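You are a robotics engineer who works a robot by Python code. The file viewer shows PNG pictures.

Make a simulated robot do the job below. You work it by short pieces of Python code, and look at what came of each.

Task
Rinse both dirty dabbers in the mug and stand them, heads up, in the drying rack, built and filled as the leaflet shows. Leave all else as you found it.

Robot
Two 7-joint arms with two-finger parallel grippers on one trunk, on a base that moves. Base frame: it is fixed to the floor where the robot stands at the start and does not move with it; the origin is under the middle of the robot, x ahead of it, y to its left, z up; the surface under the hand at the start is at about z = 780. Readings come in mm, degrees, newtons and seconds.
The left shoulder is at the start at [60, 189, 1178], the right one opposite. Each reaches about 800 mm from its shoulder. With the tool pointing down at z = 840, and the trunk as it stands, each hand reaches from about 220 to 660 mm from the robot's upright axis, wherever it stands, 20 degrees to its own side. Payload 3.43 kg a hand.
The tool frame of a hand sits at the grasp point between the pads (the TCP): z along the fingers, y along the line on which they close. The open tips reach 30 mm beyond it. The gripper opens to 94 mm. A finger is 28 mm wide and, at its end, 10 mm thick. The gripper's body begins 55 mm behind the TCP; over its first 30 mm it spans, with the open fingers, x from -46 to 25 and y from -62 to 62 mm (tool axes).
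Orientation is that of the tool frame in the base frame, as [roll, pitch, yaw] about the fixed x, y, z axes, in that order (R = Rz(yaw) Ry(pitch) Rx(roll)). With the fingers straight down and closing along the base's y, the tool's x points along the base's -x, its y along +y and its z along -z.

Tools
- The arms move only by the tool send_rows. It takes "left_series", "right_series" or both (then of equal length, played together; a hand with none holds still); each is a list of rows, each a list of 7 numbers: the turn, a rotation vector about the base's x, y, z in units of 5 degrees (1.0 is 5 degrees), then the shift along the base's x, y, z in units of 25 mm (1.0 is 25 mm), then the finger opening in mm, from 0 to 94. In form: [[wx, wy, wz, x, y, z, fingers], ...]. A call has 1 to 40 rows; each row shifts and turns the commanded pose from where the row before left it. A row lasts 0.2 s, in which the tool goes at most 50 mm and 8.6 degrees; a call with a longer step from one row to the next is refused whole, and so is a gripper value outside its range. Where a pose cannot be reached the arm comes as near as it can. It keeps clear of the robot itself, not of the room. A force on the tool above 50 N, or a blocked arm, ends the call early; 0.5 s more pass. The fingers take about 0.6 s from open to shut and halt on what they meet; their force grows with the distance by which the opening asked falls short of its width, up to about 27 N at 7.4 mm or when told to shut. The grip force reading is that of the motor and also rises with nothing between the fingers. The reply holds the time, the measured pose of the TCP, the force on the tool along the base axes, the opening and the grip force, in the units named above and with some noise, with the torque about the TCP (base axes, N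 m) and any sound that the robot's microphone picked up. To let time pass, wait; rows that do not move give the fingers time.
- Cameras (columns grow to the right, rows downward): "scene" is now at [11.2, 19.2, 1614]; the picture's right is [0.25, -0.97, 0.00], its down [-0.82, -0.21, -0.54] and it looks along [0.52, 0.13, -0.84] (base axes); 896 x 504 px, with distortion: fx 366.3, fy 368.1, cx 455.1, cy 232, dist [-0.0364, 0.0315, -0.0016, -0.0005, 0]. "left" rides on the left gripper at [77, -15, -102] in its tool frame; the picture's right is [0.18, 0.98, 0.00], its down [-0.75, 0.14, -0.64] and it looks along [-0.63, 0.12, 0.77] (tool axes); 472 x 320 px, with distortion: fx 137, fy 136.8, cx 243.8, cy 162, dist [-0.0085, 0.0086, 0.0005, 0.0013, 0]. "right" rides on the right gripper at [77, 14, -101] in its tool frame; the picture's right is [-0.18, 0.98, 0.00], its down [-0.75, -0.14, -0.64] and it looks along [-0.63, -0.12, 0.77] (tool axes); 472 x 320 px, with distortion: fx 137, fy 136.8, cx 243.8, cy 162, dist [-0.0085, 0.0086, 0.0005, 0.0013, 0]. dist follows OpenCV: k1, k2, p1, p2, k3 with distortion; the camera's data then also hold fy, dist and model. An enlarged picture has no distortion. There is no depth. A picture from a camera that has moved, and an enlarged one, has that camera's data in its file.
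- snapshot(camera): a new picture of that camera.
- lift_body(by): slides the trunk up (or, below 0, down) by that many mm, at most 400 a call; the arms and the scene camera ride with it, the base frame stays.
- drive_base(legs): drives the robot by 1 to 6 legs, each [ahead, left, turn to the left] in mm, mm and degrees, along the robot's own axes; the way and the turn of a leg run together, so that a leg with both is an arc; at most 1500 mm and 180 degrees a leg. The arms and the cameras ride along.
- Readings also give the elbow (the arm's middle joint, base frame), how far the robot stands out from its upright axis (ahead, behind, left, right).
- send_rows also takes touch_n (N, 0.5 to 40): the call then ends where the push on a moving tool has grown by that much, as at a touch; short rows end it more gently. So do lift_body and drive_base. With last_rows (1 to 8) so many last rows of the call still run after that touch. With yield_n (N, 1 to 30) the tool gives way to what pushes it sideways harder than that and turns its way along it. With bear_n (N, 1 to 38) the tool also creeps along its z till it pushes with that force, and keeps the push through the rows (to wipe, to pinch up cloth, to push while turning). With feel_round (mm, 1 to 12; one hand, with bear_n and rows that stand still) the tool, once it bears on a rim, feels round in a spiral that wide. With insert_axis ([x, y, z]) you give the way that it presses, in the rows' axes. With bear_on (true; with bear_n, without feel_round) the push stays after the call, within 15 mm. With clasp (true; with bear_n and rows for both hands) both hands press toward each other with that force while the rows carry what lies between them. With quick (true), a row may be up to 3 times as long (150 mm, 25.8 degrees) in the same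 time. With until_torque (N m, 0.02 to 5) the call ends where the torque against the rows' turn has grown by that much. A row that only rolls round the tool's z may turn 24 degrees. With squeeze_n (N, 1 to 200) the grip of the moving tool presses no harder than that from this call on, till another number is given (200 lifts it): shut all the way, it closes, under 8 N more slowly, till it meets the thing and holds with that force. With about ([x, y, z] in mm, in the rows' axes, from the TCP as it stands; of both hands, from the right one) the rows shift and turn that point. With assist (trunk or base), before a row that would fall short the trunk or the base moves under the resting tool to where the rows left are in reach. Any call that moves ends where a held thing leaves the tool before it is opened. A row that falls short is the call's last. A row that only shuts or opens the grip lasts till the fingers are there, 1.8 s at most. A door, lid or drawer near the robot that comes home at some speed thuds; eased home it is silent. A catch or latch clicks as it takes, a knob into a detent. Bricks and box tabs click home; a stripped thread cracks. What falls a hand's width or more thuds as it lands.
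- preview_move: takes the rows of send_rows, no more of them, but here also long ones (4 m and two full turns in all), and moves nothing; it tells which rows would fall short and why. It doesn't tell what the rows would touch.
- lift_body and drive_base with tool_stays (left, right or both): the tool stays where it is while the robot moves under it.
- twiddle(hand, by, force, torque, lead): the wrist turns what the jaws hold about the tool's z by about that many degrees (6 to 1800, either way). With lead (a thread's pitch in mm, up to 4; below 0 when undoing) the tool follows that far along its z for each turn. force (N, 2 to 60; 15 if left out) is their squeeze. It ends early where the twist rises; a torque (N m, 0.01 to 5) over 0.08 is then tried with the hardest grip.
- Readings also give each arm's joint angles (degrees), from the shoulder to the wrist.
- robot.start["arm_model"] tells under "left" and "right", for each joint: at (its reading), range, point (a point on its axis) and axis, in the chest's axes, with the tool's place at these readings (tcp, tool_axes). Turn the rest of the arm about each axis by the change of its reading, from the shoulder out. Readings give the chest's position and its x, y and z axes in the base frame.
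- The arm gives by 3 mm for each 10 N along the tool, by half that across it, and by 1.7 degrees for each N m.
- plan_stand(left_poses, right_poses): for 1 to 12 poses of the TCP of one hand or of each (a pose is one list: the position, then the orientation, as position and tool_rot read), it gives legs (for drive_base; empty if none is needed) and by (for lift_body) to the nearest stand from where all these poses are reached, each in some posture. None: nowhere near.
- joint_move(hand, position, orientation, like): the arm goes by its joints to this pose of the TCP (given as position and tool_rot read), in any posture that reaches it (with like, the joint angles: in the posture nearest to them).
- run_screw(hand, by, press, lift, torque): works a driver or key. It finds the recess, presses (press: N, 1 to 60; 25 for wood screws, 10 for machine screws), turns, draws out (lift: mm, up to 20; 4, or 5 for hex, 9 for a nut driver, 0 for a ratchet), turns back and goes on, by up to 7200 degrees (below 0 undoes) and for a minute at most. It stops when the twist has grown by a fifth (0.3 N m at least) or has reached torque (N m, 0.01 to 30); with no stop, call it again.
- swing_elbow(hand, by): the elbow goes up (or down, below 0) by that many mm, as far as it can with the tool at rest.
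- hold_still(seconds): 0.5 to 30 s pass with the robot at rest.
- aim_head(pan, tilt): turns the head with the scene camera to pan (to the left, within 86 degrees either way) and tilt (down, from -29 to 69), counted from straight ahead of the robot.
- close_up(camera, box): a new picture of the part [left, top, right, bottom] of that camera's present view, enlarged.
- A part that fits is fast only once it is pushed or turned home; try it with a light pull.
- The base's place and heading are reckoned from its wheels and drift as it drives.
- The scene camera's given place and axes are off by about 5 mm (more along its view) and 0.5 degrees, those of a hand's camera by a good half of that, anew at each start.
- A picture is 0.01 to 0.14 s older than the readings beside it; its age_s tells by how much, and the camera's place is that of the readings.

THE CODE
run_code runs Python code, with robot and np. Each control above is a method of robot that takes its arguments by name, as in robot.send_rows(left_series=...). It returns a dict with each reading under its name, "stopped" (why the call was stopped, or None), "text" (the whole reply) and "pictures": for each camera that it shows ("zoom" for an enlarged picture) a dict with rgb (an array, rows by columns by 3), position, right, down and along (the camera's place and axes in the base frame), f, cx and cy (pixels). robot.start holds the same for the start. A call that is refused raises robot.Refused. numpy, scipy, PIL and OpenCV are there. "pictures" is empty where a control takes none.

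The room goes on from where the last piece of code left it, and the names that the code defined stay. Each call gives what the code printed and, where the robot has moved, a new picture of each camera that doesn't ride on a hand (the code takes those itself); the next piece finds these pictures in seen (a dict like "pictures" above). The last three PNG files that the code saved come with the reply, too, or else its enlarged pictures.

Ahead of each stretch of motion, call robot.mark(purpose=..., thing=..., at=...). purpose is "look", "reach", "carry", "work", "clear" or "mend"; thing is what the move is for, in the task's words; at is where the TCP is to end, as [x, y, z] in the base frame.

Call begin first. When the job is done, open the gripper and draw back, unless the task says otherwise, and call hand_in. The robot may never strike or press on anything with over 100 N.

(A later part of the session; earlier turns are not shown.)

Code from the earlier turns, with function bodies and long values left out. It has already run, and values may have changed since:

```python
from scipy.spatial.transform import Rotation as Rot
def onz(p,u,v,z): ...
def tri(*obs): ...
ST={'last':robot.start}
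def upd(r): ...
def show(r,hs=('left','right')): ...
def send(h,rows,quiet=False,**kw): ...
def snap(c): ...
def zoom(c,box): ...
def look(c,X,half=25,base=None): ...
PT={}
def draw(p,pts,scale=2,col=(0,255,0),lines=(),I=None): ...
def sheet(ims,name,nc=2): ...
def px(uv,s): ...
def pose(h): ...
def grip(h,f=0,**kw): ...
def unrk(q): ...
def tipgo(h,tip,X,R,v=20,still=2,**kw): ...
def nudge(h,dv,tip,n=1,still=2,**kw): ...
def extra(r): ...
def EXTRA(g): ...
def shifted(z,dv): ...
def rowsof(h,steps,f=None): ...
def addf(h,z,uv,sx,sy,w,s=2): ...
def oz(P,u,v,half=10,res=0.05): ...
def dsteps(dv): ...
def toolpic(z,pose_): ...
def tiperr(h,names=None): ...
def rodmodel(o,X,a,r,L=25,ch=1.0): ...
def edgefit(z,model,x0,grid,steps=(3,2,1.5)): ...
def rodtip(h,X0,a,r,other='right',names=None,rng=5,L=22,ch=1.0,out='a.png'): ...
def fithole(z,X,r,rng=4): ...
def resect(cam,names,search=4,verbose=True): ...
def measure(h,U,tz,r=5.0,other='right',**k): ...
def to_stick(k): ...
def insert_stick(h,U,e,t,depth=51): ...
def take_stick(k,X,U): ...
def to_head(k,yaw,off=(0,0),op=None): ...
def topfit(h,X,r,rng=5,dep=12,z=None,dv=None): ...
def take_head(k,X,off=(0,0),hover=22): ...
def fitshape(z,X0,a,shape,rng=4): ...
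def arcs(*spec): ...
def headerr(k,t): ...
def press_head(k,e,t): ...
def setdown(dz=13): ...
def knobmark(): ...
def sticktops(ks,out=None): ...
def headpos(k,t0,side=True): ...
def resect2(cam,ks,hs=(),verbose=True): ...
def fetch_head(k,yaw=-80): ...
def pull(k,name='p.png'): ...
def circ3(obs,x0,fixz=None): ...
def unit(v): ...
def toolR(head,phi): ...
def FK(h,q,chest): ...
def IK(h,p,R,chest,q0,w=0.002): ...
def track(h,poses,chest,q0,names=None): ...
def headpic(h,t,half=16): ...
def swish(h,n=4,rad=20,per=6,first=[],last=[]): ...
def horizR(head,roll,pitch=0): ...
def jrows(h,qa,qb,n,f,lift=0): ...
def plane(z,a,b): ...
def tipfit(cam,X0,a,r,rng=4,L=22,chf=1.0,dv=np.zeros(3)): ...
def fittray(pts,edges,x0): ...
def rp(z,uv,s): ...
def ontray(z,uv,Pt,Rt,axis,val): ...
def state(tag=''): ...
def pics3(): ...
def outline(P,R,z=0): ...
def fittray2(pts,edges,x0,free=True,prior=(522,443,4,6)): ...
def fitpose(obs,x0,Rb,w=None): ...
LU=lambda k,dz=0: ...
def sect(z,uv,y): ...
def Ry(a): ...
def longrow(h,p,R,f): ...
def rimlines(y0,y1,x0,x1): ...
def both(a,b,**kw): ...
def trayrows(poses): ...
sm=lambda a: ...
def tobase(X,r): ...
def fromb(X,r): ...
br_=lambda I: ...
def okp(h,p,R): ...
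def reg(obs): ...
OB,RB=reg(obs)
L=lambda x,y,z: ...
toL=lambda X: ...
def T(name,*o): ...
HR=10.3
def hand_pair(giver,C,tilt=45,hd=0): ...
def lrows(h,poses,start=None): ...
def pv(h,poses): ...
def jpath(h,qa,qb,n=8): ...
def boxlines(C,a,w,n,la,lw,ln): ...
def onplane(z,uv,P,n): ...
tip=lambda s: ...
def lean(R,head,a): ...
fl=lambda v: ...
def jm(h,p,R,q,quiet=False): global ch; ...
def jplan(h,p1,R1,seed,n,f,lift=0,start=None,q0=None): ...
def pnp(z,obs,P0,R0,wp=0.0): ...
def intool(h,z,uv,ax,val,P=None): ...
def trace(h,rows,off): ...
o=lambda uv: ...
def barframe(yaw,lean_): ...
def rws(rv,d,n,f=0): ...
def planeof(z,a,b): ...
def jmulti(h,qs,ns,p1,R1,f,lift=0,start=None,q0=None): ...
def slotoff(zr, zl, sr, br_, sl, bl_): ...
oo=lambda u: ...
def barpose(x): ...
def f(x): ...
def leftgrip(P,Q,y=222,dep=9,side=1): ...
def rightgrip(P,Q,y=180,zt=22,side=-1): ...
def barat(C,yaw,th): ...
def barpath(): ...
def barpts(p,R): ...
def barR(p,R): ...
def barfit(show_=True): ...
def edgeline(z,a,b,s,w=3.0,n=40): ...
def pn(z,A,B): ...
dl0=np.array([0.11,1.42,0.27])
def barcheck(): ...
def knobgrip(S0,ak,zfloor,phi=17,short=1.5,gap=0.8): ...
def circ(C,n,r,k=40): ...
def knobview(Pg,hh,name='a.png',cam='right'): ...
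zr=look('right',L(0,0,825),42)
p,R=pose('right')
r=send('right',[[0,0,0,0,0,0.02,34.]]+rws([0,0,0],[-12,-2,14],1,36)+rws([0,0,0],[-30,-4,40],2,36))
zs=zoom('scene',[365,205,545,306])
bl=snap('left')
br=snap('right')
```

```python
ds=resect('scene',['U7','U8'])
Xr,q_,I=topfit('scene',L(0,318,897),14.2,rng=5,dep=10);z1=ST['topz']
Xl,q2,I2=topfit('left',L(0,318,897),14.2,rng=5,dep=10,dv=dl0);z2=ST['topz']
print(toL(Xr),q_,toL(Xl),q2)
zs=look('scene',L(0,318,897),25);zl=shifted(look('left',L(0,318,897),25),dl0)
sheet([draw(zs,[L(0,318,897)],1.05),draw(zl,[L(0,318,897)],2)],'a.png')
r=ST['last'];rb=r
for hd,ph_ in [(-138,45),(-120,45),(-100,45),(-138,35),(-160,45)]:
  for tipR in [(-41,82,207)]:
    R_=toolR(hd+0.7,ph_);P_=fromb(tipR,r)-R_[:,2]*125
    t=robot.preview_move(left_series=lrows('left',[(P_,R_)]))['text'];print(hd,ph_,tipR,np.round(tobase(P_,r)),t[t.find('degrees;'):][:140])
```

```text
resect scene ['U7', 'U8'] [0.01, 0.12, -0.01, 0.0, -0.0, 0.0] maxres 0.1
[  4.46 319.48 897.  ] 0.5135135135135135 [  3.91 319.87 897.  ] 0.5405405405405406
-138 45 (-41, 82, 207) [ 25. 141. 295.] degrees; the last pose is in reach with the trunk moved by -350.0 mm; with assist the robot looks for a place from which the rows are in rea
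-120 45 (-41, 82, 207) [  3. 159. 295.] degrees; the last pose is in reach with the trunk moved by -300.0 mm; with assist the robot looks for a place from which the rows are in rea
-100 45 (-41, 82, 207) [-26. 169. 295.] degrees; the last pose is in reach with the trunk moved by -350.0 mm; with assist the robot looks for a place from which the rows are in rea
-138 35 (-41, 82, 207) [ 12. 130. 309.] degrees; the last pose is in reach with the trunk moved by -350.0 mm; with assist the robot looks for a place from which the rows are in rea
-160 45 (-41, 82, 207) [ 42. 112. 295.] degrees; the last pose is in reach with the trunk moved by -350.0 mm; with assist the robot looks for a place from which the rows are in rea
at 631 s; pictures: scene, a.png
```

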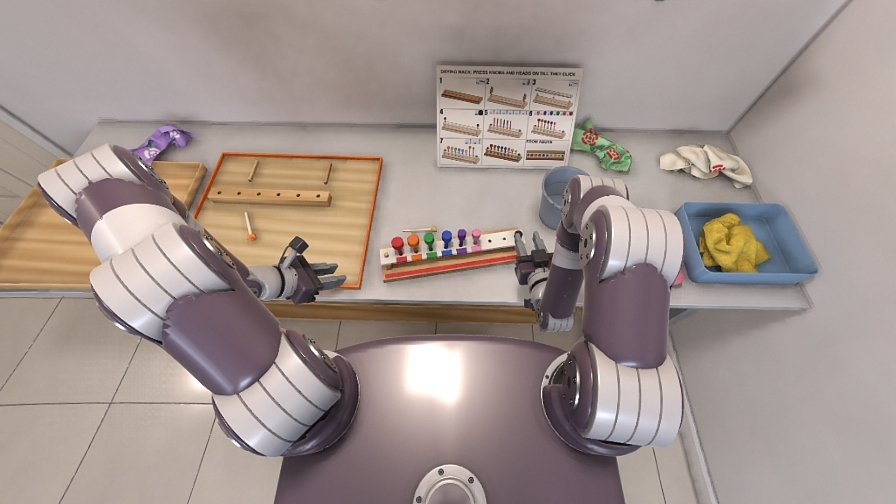

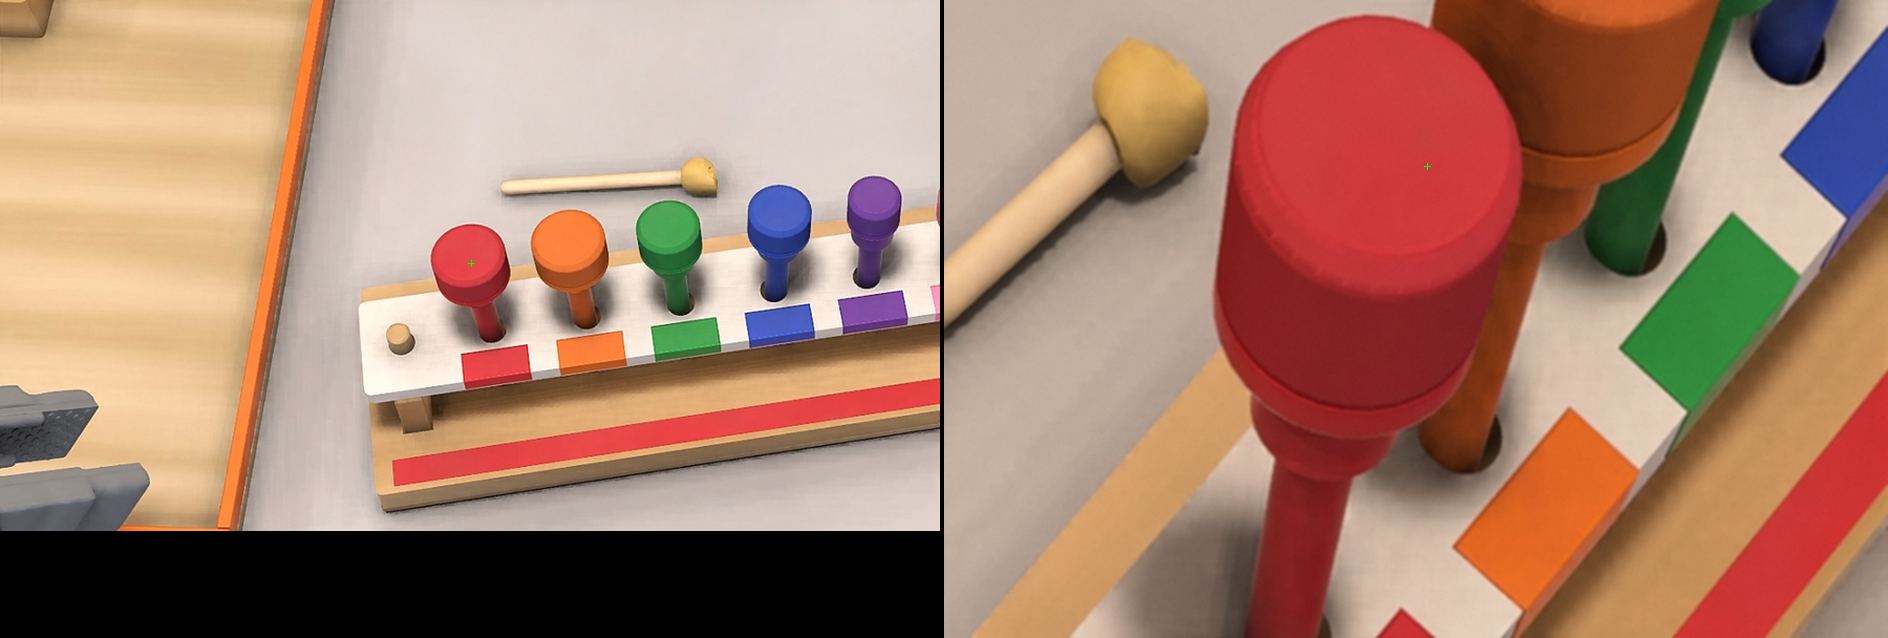

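```python
Xh,e=tri((zs,*px((470,254),1.05)),(zl,*px(oo((1377,135)),2)));print(toL(Xh),e)
Rs=toolR(-90+HR,0);ps=L(-0.6,toL(Xh)[1]-1.0,909)
a=jplan('left',ps+[0,0,30],Rs,[0,60,5,105,0,8,100],13,48,lift=25);trace('left',a,[0,0,30])
t=robot.preview_move(left_series=a+rws([0,0,0],[0,0,-30],1,48)+rws([0,0,0],[0,0,90],1,48))['text'];print(t[:300])
if 'every row' in t:
    robot.mark(purpose='mend',thing='red stick, to fetch the left knob',at=fl(ps))
    r=send('left',a);ch=np.array(r['chest position'])
    zl=look('left',Xh,35);draw(zl,[Xh],2).save('a.png');p,R=pose('left');print(R.T@(Xh-p))
```

```text
[  5.72 318.4  896.01] [0.5, 0.5]
left to [-7.0, 58.0, 4.0, 105.0, 0.0, 13.0, 107.0] err 0.0 max step 28 7.4 min z 934
[-71. 449. 912.] [-80. 430. 917.] [-88. 416. 921.] [-95. 407. 924.] [-97. 401. 924.] [-95. 398. 924.] [-88. 394. 921.] [-76. 388. 918.] [-60. 379. 915.] [-41. 365. 912.] [-21. 344. 910.] [ -6. 326. 909.] [ -1. 317. 909.] 
every row is in reach
t 634.5 stopped: None
  left [397.7, -313.0, 940.0] [179.9, 0.1, -79.9] F [-0.5, -0.7, 1.4] T [0.05, 0.02, 0.04] w 47.6 g 0.0 J [-7.5, 59.8, -1.0, 108.1, 0.2, 13.1, 106.7]
  > left joints allow a turn about the tool's z of: [280.0, -60.0]
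[-0.49 -6.63 43.84]
at 635 s; pictures: scene, a.png
```

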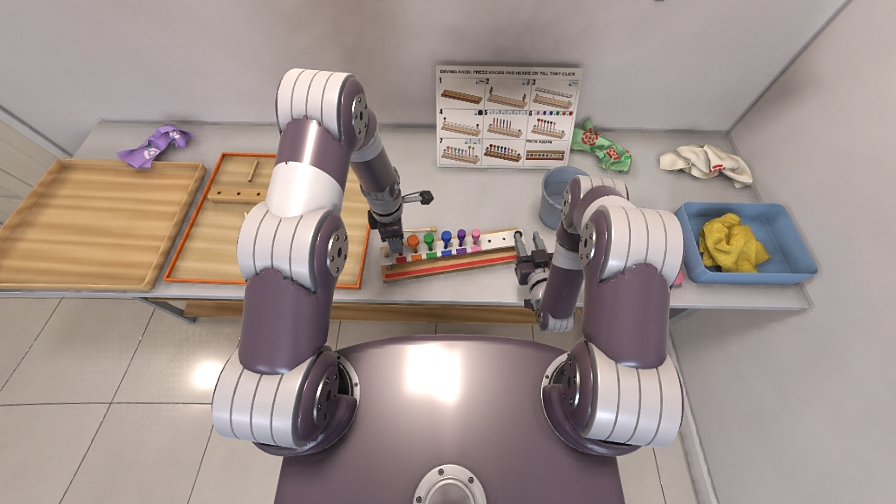

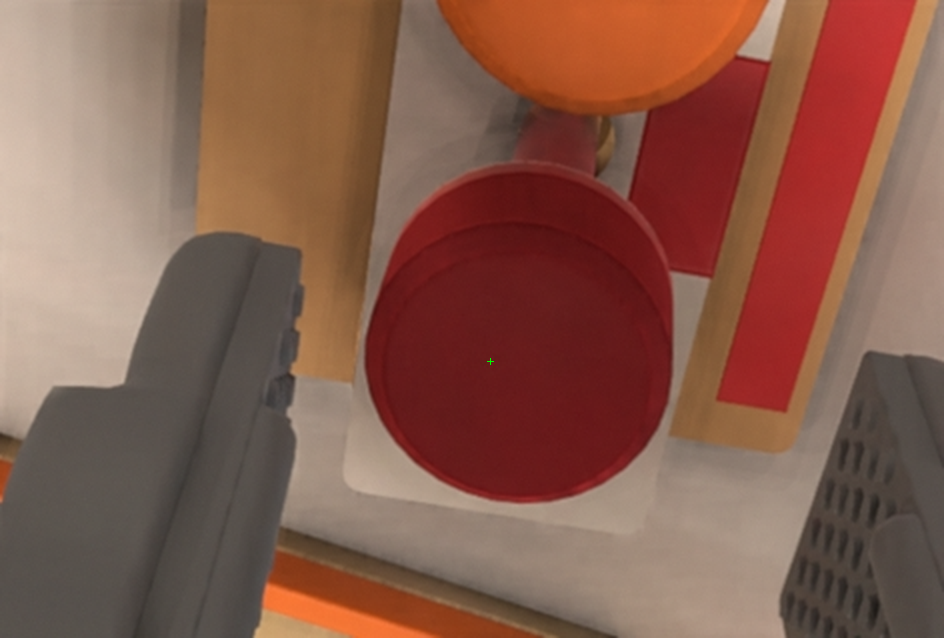

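```python
r=send('left',rws([0,0,0],R[:,1]*-0.8+[0,0,-31],3,46))
r=grip('left',0,squeeze_n=20)
r=send('left',rws([0,0,0],[0,0,12],1)+rws([0,0,0],[0,0,63],3));ch=np.array(r['chest position'])
p,R=pose('left');zl=look('left',p+R[:,2]*80,60);zs=look('scene',p+R[:,2]*80,60);sheet([draw(zl,[p+R[:,2]*121.5],2),draw(zs,[p+R[:,2]*121.5],1.05)],'a.png')
```

```text
t 635.5 stopped: None
  left [398.3, -313.7, 909.7] [179.8, 0.1, -79.9] F [-0.1, -0.4, 0.0] T [0.01, -0.03, 0.03] w 45.6 g 0.0 J [-7.5, 64.5, 0.1, 104.4, 0.2, 11.0, 106.8]
  > left joints allow a turn about the tool's z of: [280.0, -60.0]
t 637.0 stopped: None
  left [398.3, -313.6, 910.2] [-180.0, 0.2, -79.9] F [0.1, 0.2, 0.0] T [0.02, -0.02, -0.04] w 29.0 g 15.9 J [-7.5, 64.4, 0.2, 104.5, -0.3, 10.8, 107.2]
  > left joints allow a turn about the tool's z of: [280.0, -60.0]
t 638.2 stopped: None
  left [398.1, -312.6, 983.5] [-180.0, 0.2, -79.9] F [-0.6, -0.4, 1.4] T [0.01, -0.02, 0.02] w 29.0 g 15.9 J [-7.6, 52.6, -1.2, 111.1, -0.2, 17.5, 107.1]
  > left joints allow a turn about the tool's z of: [280.0, -60.0]
at 638 s; pictures: scene, a.png
```

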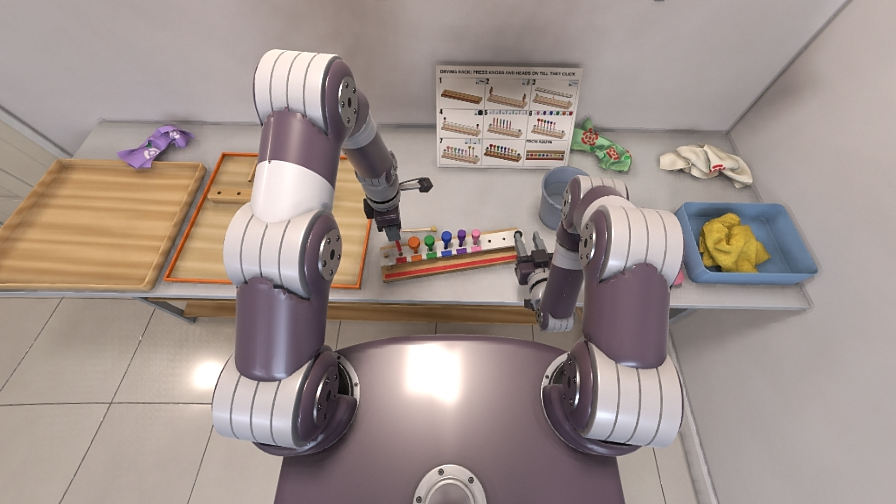

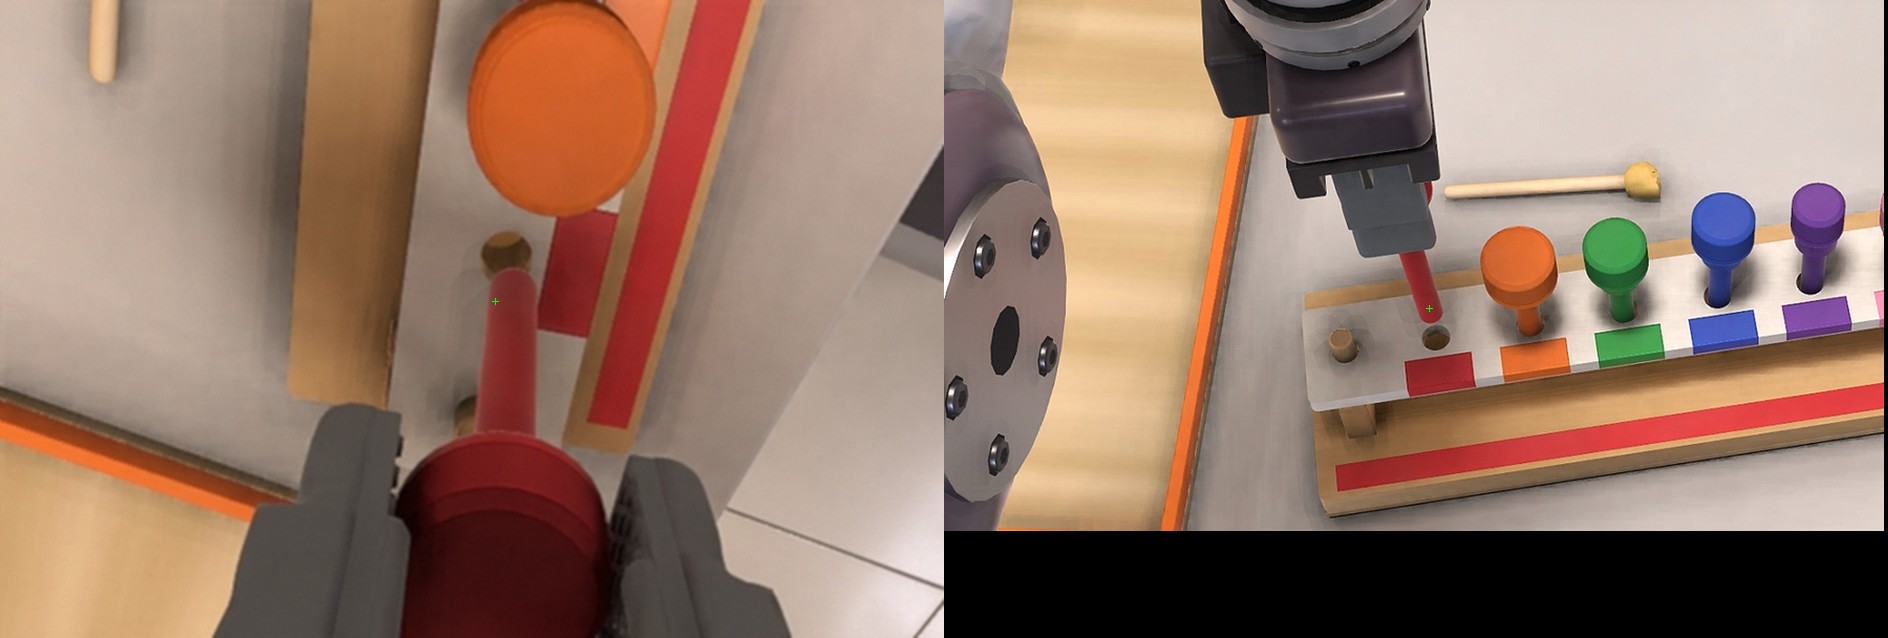

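```python
X,e=tri((zl,*px((512,286),2)),(zs,*px((1431-944,313),1.05)));TS=R.T@(X-p);print('tip in tool',TS,e)
STAND=ST['last']['robot x, y, heading']
robot.mark(purpose='mend',thing='left knob',at=fl([-320,-310,300]))
r=upd(robot.drive_base(legs=[[-300,0,0]]));show(r);print(r['robot x, y, heading'])
r=upd(robot.lift_body(by=-380));show(r);ch=np.array(r['chest position']);print(ch)
bl=snap('left');br=snap('right');sheet([draw(bl,[],2),draw(br,[],2)],'b.png')
```

```text
tip in tool [  1.85   2.31 122.6 ] [1.5, 1.5]
t 640.7 stopped: None
  left [106.2, -316.4, 985.8] [179.9, 0.1, -80.2] F [-0.6, 0.1, 0.6] T [-0.06, 0.01, -0.03] w 29.0 g 15.9 J [-7.6, 52.6, -1.2, 111.1, -0.2, 17.4, 107.1]
  right [95.8, -642.1, 916.6] [179.7, 73.1, -173.0] F [0.0, -0.3, -0.4] T [-0.02, -0.03, -0.02] w 35.8 g 0.2 J [7.4, 66.6, 49.4, 92.0, -13.9, -100.4, -6.7]
[-334.2, -456.0, 0.6]
t 646.0 stopped: None
  left [106.6, -316.9, 604.4] [179.8, 0.1, -80.2] F [-0.4, -0.9, -0.3] T [0.0, 0.02, 0.03] w 29.0 g 15.8 J [-7.7, 52.5, -0.5, 110.6, -0.2, 17.4, 107.2]
  right [95.7, -643.5, 536.5] [179.6, 73.1, -172.9] F [-0.5, -0.1, -1.0] T [0.03, 0.02, 0.02] w 35.8 g 0.1 J [7.6, 67.0, 49.2, 91.8, -14.1, -100.4, -6.8]
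[-334.2 -458.2  890.2]
at 646 s; pictures: scene, b.png
```

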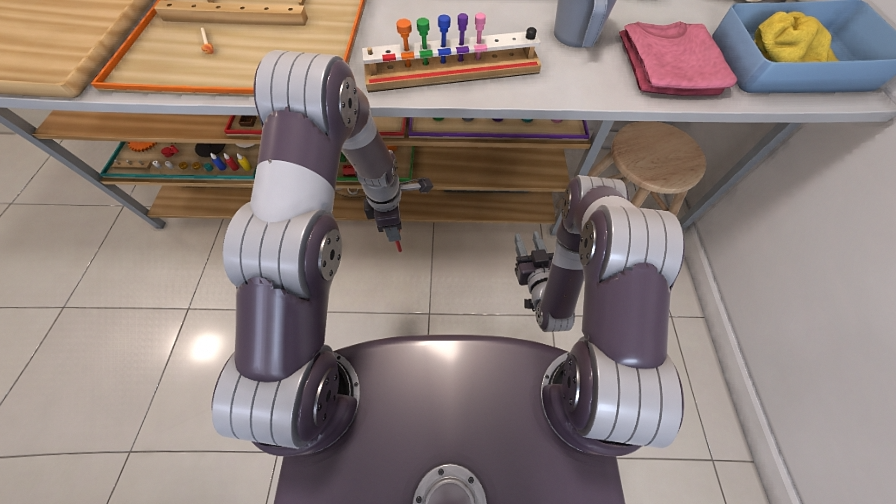

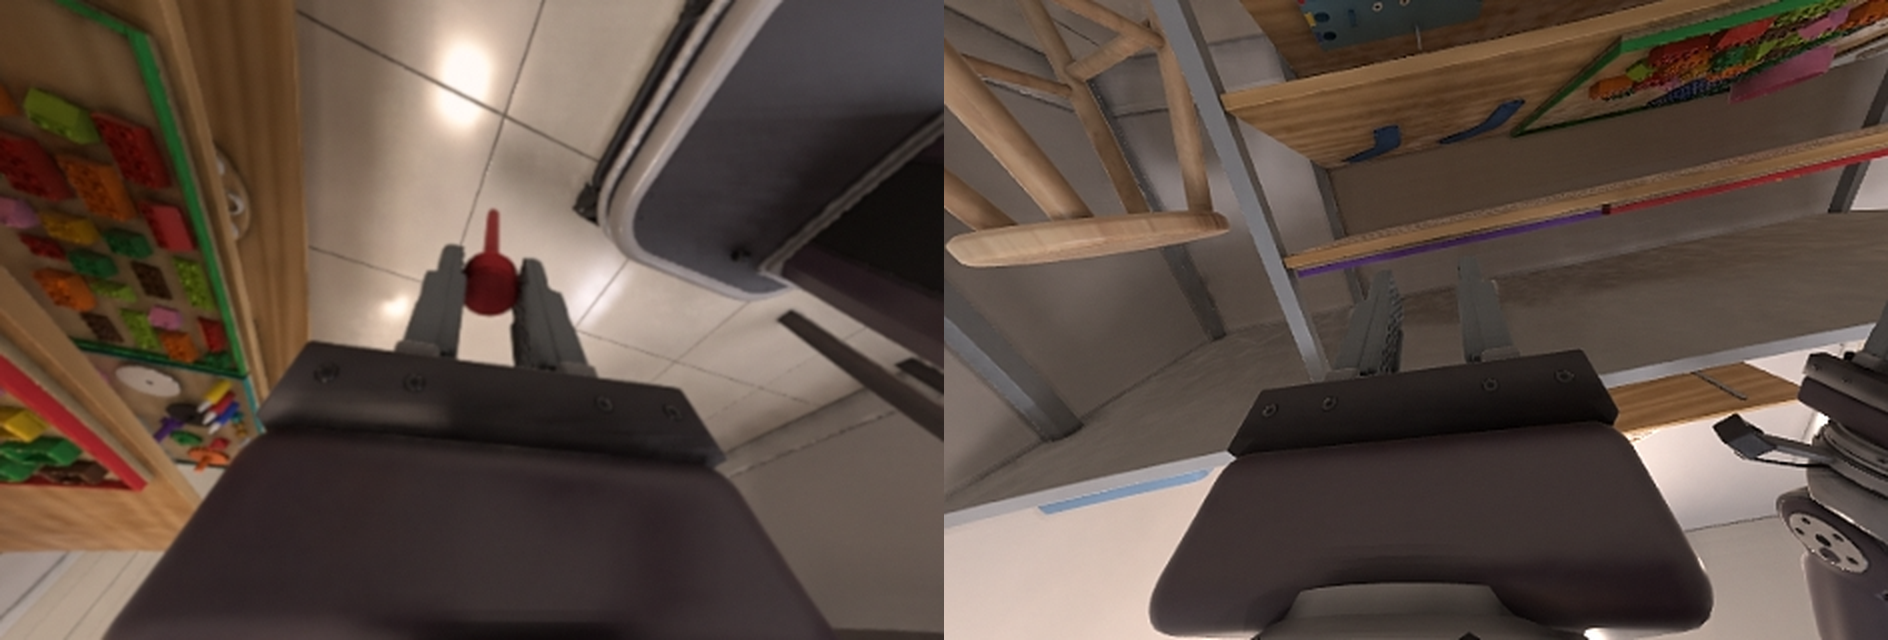

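```python
rb=ST['last'];B=lambda x,y,z:fromb([x,y,z],rb);HB=rb['robot x, y, heading'][2]
zl=look('left',B(-41,105,208),90,bl);draw(zl,[B(-41,105,208)],2.5).save('a.png');zD0=zl
for hd,ph_ in [(-138,45),(-120,45),(-138,35),(-110,35)]:
    R_=toolR(hd+HB,ph_)
    for tip in [(-41,82,250),(-41,82,207),(-41,180,207)]:
        P_=B(*tip)-R_@TS
        best=None
        for seed in ([60,70,40,100,-20,20,0],[40,60,70,90,0,20,0],[80,80,10,120,-20,10,0]):
            q,e=IK('left',P_,R_,ch,np.array(seed,float))
            if best is None or e<best[1]-0.5: best=(q,e)
        print(hd,ph_,tip,np.round(best[0]).astype(int).tolist(),round(best[1],1))
```

```text
-138 45 (-41, 82, 250) [36, 94, 56, 63, 23, 13, -18] 0.0
-138 45 (-41, 82, 207) [36, 108, 43, 61, 20, 15, -14] 0.0
-138 45 (-41, 180, 207) [65, 107, 32, 62, -36, 27, 17] 0.0
-120 45 (-41, 82, 250) [81, 92, 59, 60, -49, 19, 33] 0.0
-120 45 (-41, 82, 207) [81, 106, 46, 57, -45, 20, 28] 0.0
-120 45 (-41, 180, 207) [86, 107, 28, 61, -36, 31, 13] 0.0
-138 35 (-41, 82, 250) [29, 100, 40, 90, -27, -17, 37] 0.0
-138 35 (-41, 82, 207) [29, 112, 31, 84, -33, -14, 44] 0.0
-138 35 (-41, 180, 207) [72, 93, 54, 60, -74, 17, 49] 0.0
-110 35 (-41, 82, 250) [116, 76, 80, 54, -98, 24, 59] 0.0
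-110 35 (-41, 82, 207) [116, 87, 81, 35, -84, 24, 43] 0.0
-110 35 (-41, 180, 207) [102, 93, 46, 61, -59, 20, 31] 0.0
at 646 s; pictures: a.png
```

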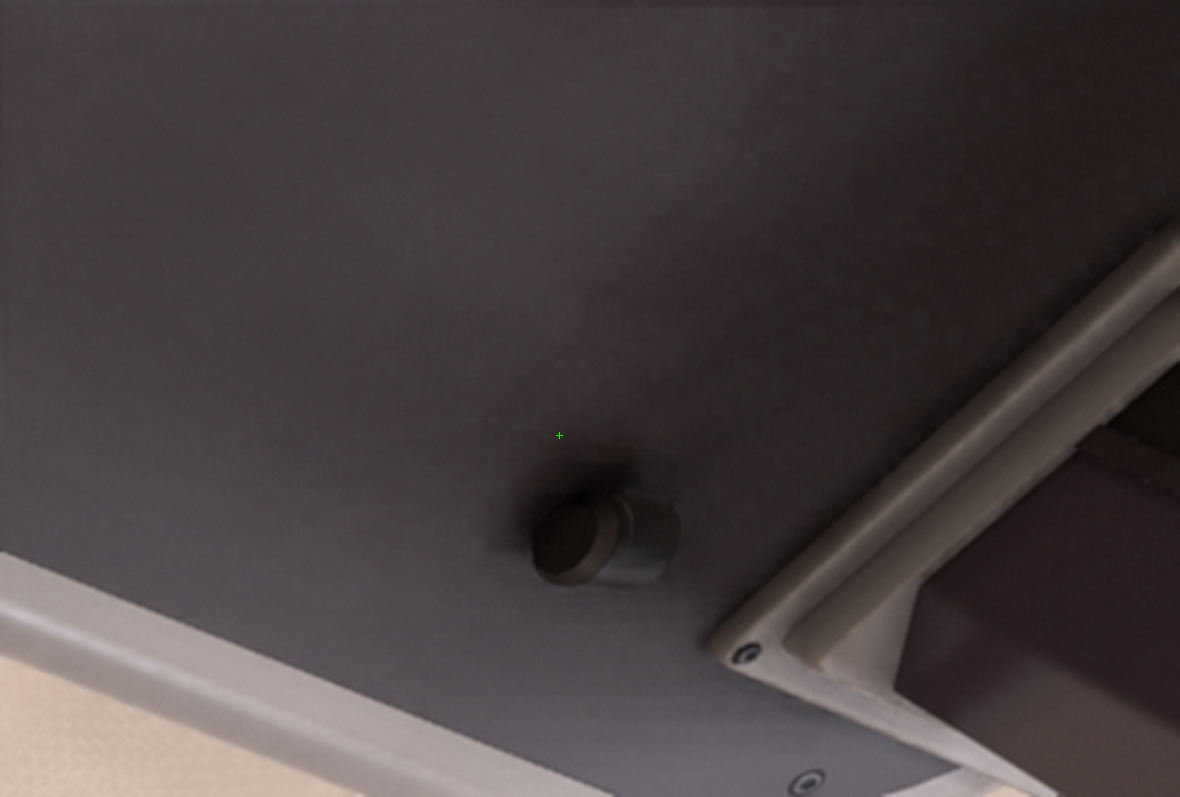

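```python
tb=lambda X:tobase(X,rb)
for nm,uv,zz in [('knob',(605,538),209),('top',(562,540),209),('sock',(655,535),209),('plate corner',(707,652),198),('plate front',(1175,225),198),('plate side',(1030,797),198),('deck edge a',(0,553),198),('deck edge b',(600,792),198),('bumper a',(0,655),190)]: print(nm,np.round(tb(onz(zl,*px(uv,2.5),zz))))
Rsw=toolR(-125+HB,45)
ph0=B(-45,120,275)-Rsw@TS
a=jplan('left',ph0,Rsw,[70,90,50,65,-35,22,20],26,0,lift=20)
p,R=pose('left')
for r_ in a[::2]:
    pass
pp_,RR=p,R
for r_ in a:
    pp_=pp_+np.array(r_[3:6])*25;RR=Rot.from_rotvec(np.radians(np.array(r_[:3])*5)).as_matrix()@RR;print(np.round(tb(pp_+RR@TS)).astype(int),end=' ')
print()
sw=lrows('left',[(B(-55,85,215)-Rsw@TS,Rsw),(B(-55,85,206)-Rsw@TS,Rsw),(B(-55,180,206)-Rsw@TS,Rsw)],start=(ph0,Rsw))
print(robot.preview_move(left_series=a+sw)['text'][:600])
```

```text
knob [-76. 122. 209.]
top [-66. 126. 209.]
sock [-87. 116. 209.]
plate corner [-146.  138.  198.]
plate front [-144.   15.  198.]
plate side [-279.  140.  198.]
deck edge a [ 61. 182. 198.]
deck edge b [-159.  182.  198.]
bumper a [ 32. 209. 190.]
left to [77.0, 84.0, 60.0, 64.0, -46.0, 21.0, 29.0] err 0.0 max step 30 3.9 min z 360
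[435 145 474] [424 172 461] [410 198 449] [394 221 437] [375 243 425] [355 262 413] [333 279 402] [309 293 391] [284 305 380] [258 314 370] [232 320 360] [205 323 351] [178 323 341] [151 320 333] [125 314 324] [100 305 317] [ 76 294 309] [ 53 279 303] [ 32 262 297] [ 13 243 291] [ -4 222 286] [-18 199 282] [-30 174 279] [-39 147 277] [-43 128 275] [-45 120 275] 
every row is in reach
at 646 s; pictures: scene
```

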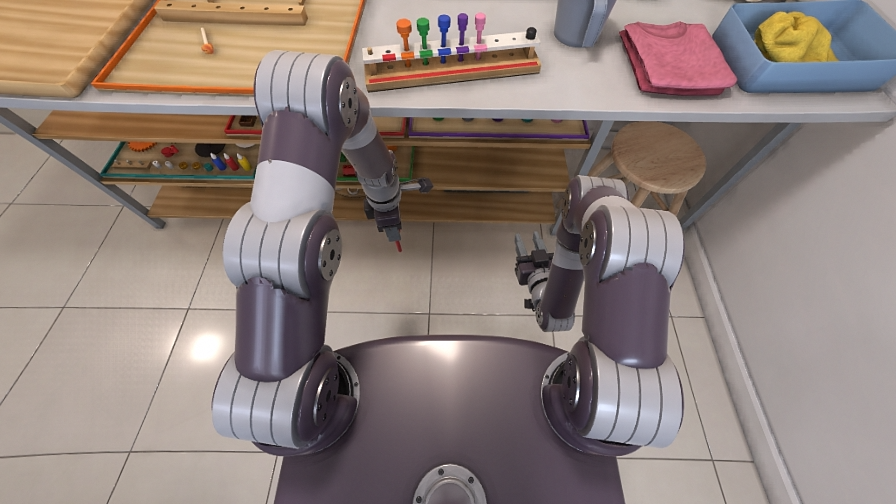

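```python
ph0=B(-20,175,305)-Rsw@TS
a=jplan('left',ph0,Rsw,[72,85,55,68,-45,21,28],20,0,lift=15)
t=robot.preview_move(left_series=a)['text'];print(t[:300])
if 'every row' in t:
    r=send('left',a);ch=np.array(r['chest position'])
    bl=snap('left');zl=look('left',B(-60,120,225),90,bl);sheet([draw(bl,[],2),draw(zl,[],2)],'a.png');print(tb(zl['position']))
```

```text
left to [74.0, 79.0, 49.0, 76.0, -32.0, 24.0, 17.0] err 0.0 max step 36 5.0 min z 390
every row is in reach
t 650.6 stopped: None
  left [-305.0, -208.9, 391.0] [179.9, -44.8, -124.5] F [0.2, -0.6, -0.3] T [0.04, 0.03, 0.01] w 29.0 g 15.5 J [72.5, 94.8, 16.5, 99.1, -44.0, 17.8, 30.0]
  > left joints allow a turn about the tool's z of: [200.0, -160.0]
[ 54.12 253.28 512.37]
at 651 s; pictures: scene, a.png
```

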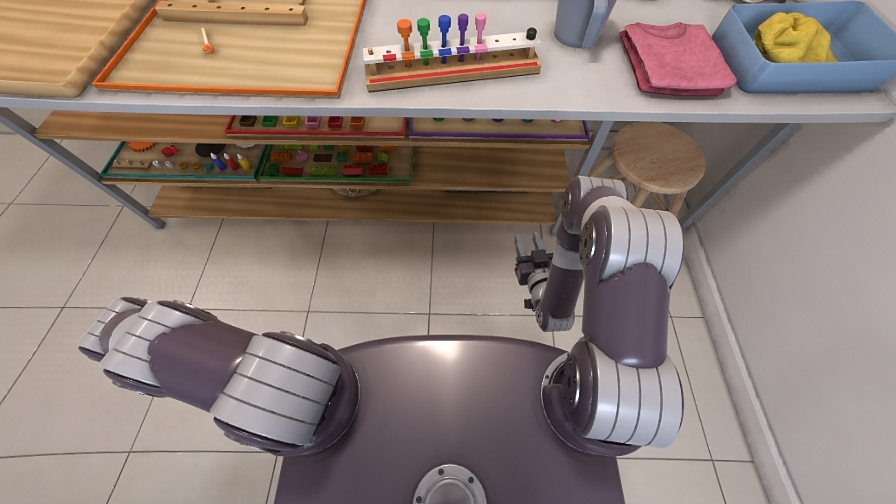

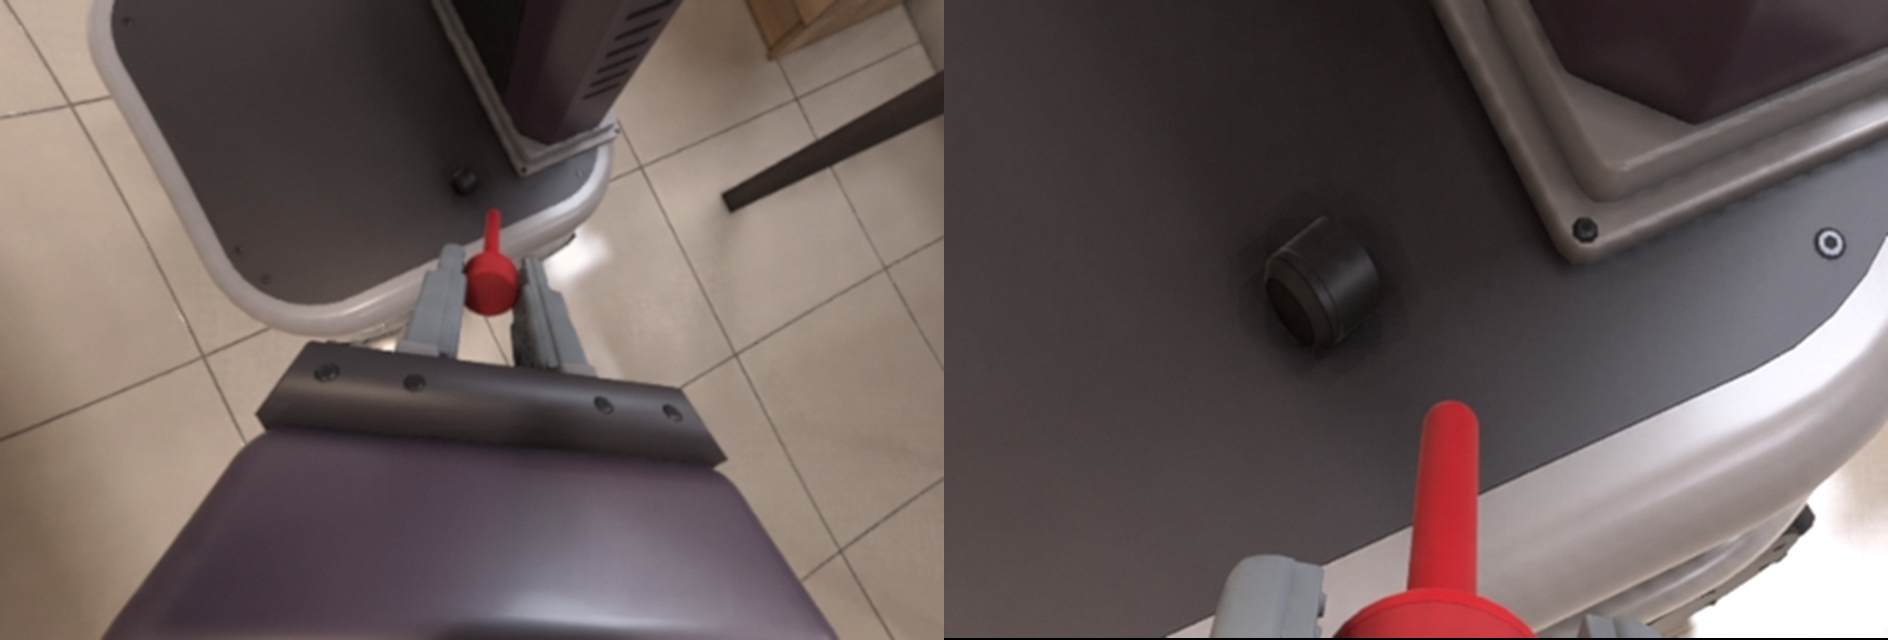

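```python
def TB(nm,u0,u1):
    X,e=tri((zD0,*px(u0,2.5)),(zl,*px(oo(u1),2)));print(nm,np.round(tb(X),1),e);return X
K=TB('knob',(606,539),(1322,280));Kt=TB('knob top',(564,540),(1290,313));TB('plate screw',(747,655),(1584,230));Sc=TB('deck screw',(807,783),(1830,242))
for uv in [(1330,562),(1750,373)]: print('dark edge',np.round(tb(onz(zl,*px(oo(uv),2),Sc[2])),1))
for uv in [(1570,638),(1830,480)]: print('bumper outer',np.round(tb(onz(zl,*px(oo(uv),2),Sc[2]-15)),1))
```

```text
knob [-29.5 115.9 252.6] [0.9, 0.9]
knob top [-19.6 119.8 252.8] [0.5, 0.5]
plate screw [-92.5 127.3 250.7] [0.7, 0.7]
deck screw [-153.5  150.3  243.1] [0.9, 0.9]
dark edge [ -4.3 170.9 243.1]
dark edge [-119.   171.1  243.1]
bumper outer [-52.9 208.1 228.1]
bumper outer [-134.9  200.4  228.1]
at 651 s; pictures: none, as the robot has not moved
```

```python
import re
def short(h,poses):
    t=robot.preview_move(**{h+'_series':lrows(h,poses)})['text']
    return 'ok' if 'every row' in t else t[t.find('row'):][:150]
for hd,ph_ in [(-125,45),(-125,25),(-160,30)]:
    R_=toolR(hd+HB,ph_)
    for zc in (260,256,252,248):
        P_=B(-29,116,zc)-R_@np.array([-14,0,30]);print(hd,ph_,zc,short('left',[(P_+[0,0,40],R_),(P_,R_)]))
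```

```text
-125 45 260 ok
-125 45 256 ok
-125 45 252 ok
-125 45 248 ok
-125 25 260 row 1, 2 (row 1: joint 1 at its end (1 is at the shoulder); short by 23.0 mm and 3.0 degrees; the last pose is in reach with the trunk moved by -100.0
-125 25 256 row 1, 2 (row 1: joint 1 at its end (1 is at the shoulder); short by 23.0 mm and 3.0 degrees; the last pose is in reach with the trunk moved by -50.0 
-125 25 252 row 1, 2 (row 1: joint 1 at its end (1 is at the shoulder); short by 23.0 mm and 3.0 degrees; the last pose is in reach with the trunk moved by -50.0 
-125 25 248 row 1, 2 (row 1: joint 1 at its end (1 is at the shoulder); short by 24.0 mm and 3.0 degrees; no clear posture reaches the last pose from here; it doe
-160 30 260 row 1, 2 (row 1: the arm can't take that pose from this posture; short by 19.0 mm and 4.0 degrees; another posture of the arm reaches the last pose; w
-160 30 256 row 1, 2 (row 1: the arm can't take that pose from this posture; short by 19.0 mm and 4.0 degrees; another posture of the arm reaches the last pose; w
-160 30 252 row 1, 2 (row 1: the arm can't take that pose from this posture; short by 21.0 mm and 5.0 degrees; another posture of the arm reaches the last pose; w
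-160 30 248 row 1, 2 (row 1: the arm would meet the robot's body; short by 21.0 mm and 5.0 degrees; no clear posture reaches the last pose from here; it does with
at 651 s; pictures: scene
```

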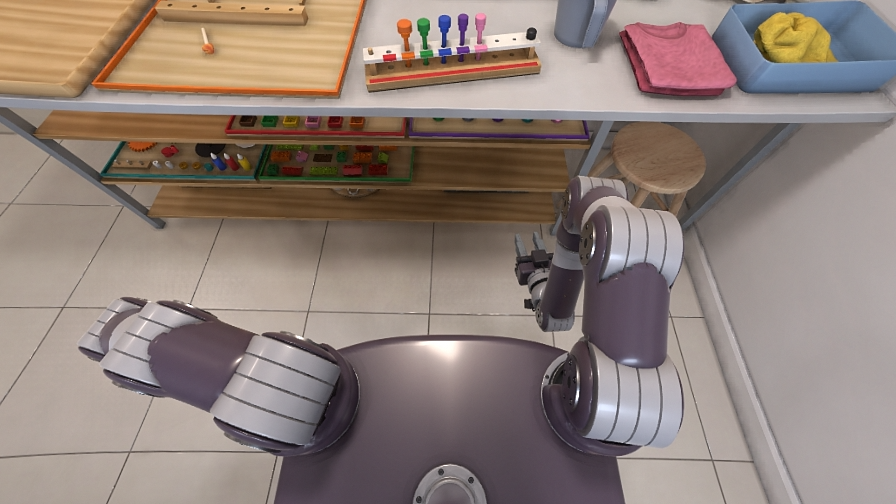

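```python
def short(h,poses):
    t=robot.preview_move(**{h+'_series':lrows(h,poses)})['text']
    return 'ok' if 'every row' in t else t[t.find('row'):].replace('(1 is at the shoulder)','').replace('with assist the robot looks for a place from which the rows are in reach','')[:260]
R_=toolR(-125+HB,45)
for zc in (245,240,230):
    P_=B(-29,116,zc)-R_@np.array([-14,0,30]);print(zc,short('left',[(P_+[0,0,40],R_),(P_,R_)]))
for pos in [(-29,116,247),(60,40,247),(120,-20,247)]:
  for hd,ph_ in [(-159,45),(-159,30),(180,45),(150,35)]:
    R_=toolR(hd+HB,ph_);P_=B(*pos)-R_@np.array([-14,0,30]);s_=short('right',[(P_,R_)]);print(pos,hd,ph_,s_[s_.find('degrees;'):] if s_!='ok' else s_)
```

```text
245 row 2 (row 2: the arm would meet the robot's body; short by 5.0 mm and 0.0 degrees; no clear posture reaches the last pose from here; it does with the base -141.0 mm ahead and -141.0 to the left; it does with the tool turned by [-12.0, 8.0, 0.0] degrees about 
240 row 2 (row 2: the arm would meet the robot's body; short by 11.0 mm and 0.0 degrees; no clear posture reaches the last pose from here; it does with the base -141.0 mm ahead and -141.0 to the left; )
230 row 2 (row 2: the arm would meet the robot's body; short by 21.0 mm and 0.0 degrees; no clear posture reaches the last pose from here; it does with the base -141.0 mm ahead and -141.0 to the left; )
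(-29, 116, 247) -159 45 degrees; no clear posture reaches the last pose from here; it does with the base -300.0 mm ahead and 0.0 to the left and the trunk moved by -300.0; )
(-29, 116, 247) -159 30 degrees; no clear posture reaches the last pose from here; it does with the base -141.0 mm ahead and -141.0 to the left and the trunk moved by -300.0; )
(-29, 116, 247) 180 45 degrees; no clear posture reaches the last pose from here; it does with the base -141.0 mm ahead and -141.0 to the left and the trunk moved by -300.0; )
(-29, 116, 247) 150 35 degrees; no clear posture reaches the last pose from here; it does with the base -300.0 mm ahead and 0.0 to the left and the trunk moved by -150.0; )
(60, 40, 247) -159 45 degrees; no clear posture reaches the last pose from here; it does with the base 0.0 mm ahead and 300.0 to the left; )
(60, 40, 247) -159 30 degrees; no clear posture reaches the last pose from here; it does with the base -200.0 mm ahead and 0.0 to the left and the trunk moved by -150.0; )
(60, 40, 247) 180 45 degrees; no clear posture reaches the last pose from here; it does with the base -200.0 mm ahead and 0.0 to the left and the trunk moved by -150.0; )
(60, 40, 247) 150 35 degrees; no clear posture reaches the last pose from here; it does with the base -200.0 mm ahead and 0.0 to the left and the trunk moved by -150.0; )
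(120, -20, 247) -159 45 degrees; no clear posture reaches the last pose from here; it does with the base -141.0 mm ahead and 141.0 to the left and the trunk moved by -150.0; )
(120, -20, 247) -159 30 degrees; no clear posture reaches the last pose from here; it does with the base -141.0 mm ahead and 141.0 to the left; )
(120, -20, 247) 180 45 degrees; no clear posture reaches the last pose from here; it does with the base -141.0 mm ahead and 141.0 to the left and the trunk moved by -150.0; )
(120, -20, 247) 150 35 ok
at 651 s; pictures: scene
```

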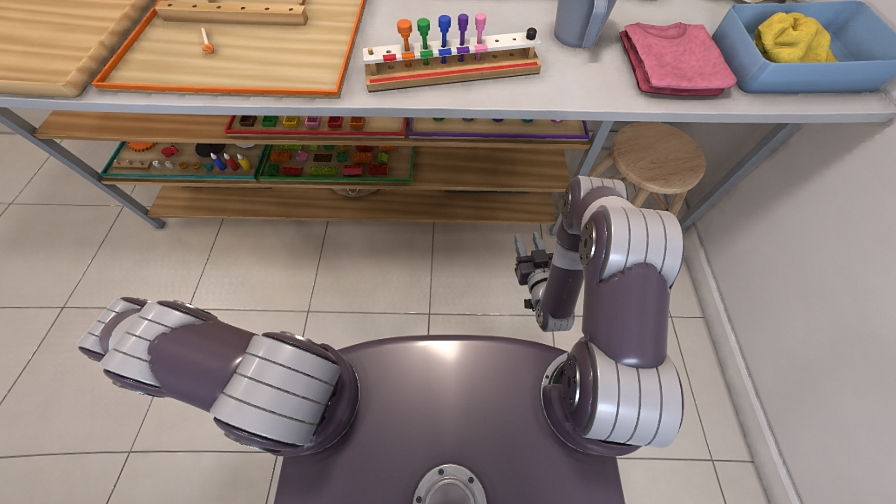

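```python
for pos in [(20,-13,252),(42,-71,252),(60,-117,252)]:
  for hd,ph_ in [(111,45),(111,30),(130,35),(95,40)]:
    R_=toolR(hd+HB,ph_);P_=B(*pos)-R_@np.array([-14,0,30]);s_=short('right',[(P_,R_)]);q,e=IK('right',P_,R_,ch,np.array([50,95,35,75,0,25,0.]));print(pos,hd,ph_,s_[s_.find('degrees;'):][:90] if s_!='ok' else s_,np.round(q).astype(int).tolist(),round(e))
for hd0,hd1,ph_ in [(-115,-100,45),(-115,-90,50),(-120,-120,50)]:
    ps_=[(B(-38,140,256)-toolR(hd0,ph_)@TS,toolR(hd0,ph_)),(B(0,40,256)-toolR((hd0+hd1)/2,ph_)@TS,toolR((hd0+hd1)/2,ph_)),(B(35,-55,256)-toolR(hd1,ph_)@TS,toolR(hd1,ph_))]
    print(hd0,hd1,ph_,short('left',ps_))
```

```text
(20, -13, 252) 111 45 degrees; another posture of the arm reaches the last pose; ) [122, 133, 22, 76, 63, -40, -100] 0
(20, -13, 252) 111 30 degrees; another posture of the arm reaches the last pose; ) [91, 124, 44, 68, 22, -31, -39] 0
(20, -13, 252) 130 35 degrees; no clear posture reaches the last pose from here; it does with the base 0.0 mm ah [117, 132, 37, 70, 42, -52, -93] 0
(20, -13, 252) 95 40 degrees; another posture of the arm reaches the last pose; ) [58, 128, 32, 72, -48, -22, 66] 0
(42, -71, 252) 111 45 ok [30, 108, 58, 44, 74, 27, -43] 0
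(42, -71, 252) 111 30 degrees; the last pose is in reach with the trunk moved by -100.0 mm; ) [129, 123, 31, 81, 36, -46, -84] 2
(42, -71, 252) 130 35 ok [-22, 116, 24, 81, -54, -42, 114] 0
(42, -71, 252) 95 40 ok [93, 125, 20, 82, 37, -9, -43] 0
(60, -117, 252) 111 45 ok [49, 107, 50, 49, 39, 22, -23] 0
(60, -117, 252) 111 30 ok [29, 113, 30, 81, -44, -27, 76] 0
(60, -117, 252) 130 35 ok [13, 96, 68, 40, 77, 21, -45] 0
(60, -117, 252) 95 40 ok [75, 103, 59, 47, 30, 12, -23] 0
-115 -100 45 row 3 (row 3: the arm would meet the robot's body; short by 10.0 mm and 1.0 degrees; another posture of the arm reaches the last pose; )
-115 -90 50 row 3 (row 3: joint 1 at its end ; short by 9.0 mm and 1.0 degrees; the last pose is in reach with the trunk moved by -100.0 mm; )
-120 -120 50 ok
at 651 s; pictures: scene
```

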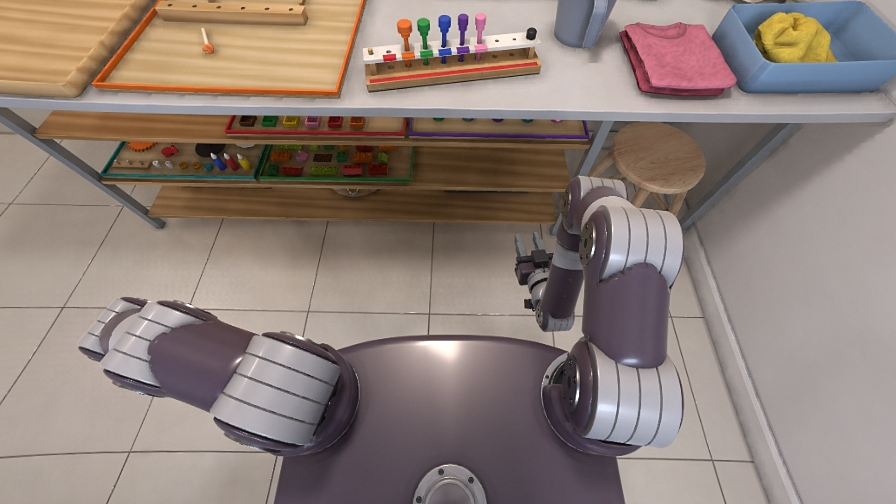

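```python
import inspect
r=ST['last'];show(r);print(r['robot x, y, heading'],r['chest position'],r['stands out'],r['trunk travel left (down, up)'])
sl=snap('left');sr=snap('right');ss_=snap('scene')
K=B(-29.5,116,252.6)
sheet([draw(sl,[K],2),draw(sr,[K],2),draw(look('left',K,60),[K],2),draw(ss_,[],1)],'a.png')
print(TS, pose('left'))
```

```text
t 650.6 stopped: None
  left [-305.0, -208.9, 391.0] [179.9, -44.8, -124.5] F [0.2, -0.6, -0.3] T [0.04, 0.03, 0.01] w 29.0 g 15.5 J [72.5, 94.8, 16.5, 99.1, -44.0, 17.8, 30.0]
  right [97.3, -642.0, 536.8] [179.9, 73.1, -172.8] F [-0.4, -0.9, 0.8] T [0.01, 0.0, 0.02] w 35.8 g 0.0 J [7.6, 67.1, 49.1, 91.7, -14.0, -100.2, -6.7]
  > left joints allow a turn about the tool's z of: [200.0, -160.0]
[-334.2, -456.0, 0.6] [-335.7, -457.4, 891.4] [467.0, 248.0, 543.0, 275.0] [-462.0, 528.0]
[  1.85   2.31 122.6 ] (array([-305.61, -208.9 ,  390.17]), array([[-0.4 , -0.82, -0.4 ],
       [-0.59,  0.57, -0.58],
       [ 0.71,  0.  , -0.71]]))
at 651 s; pictures: a.png
```

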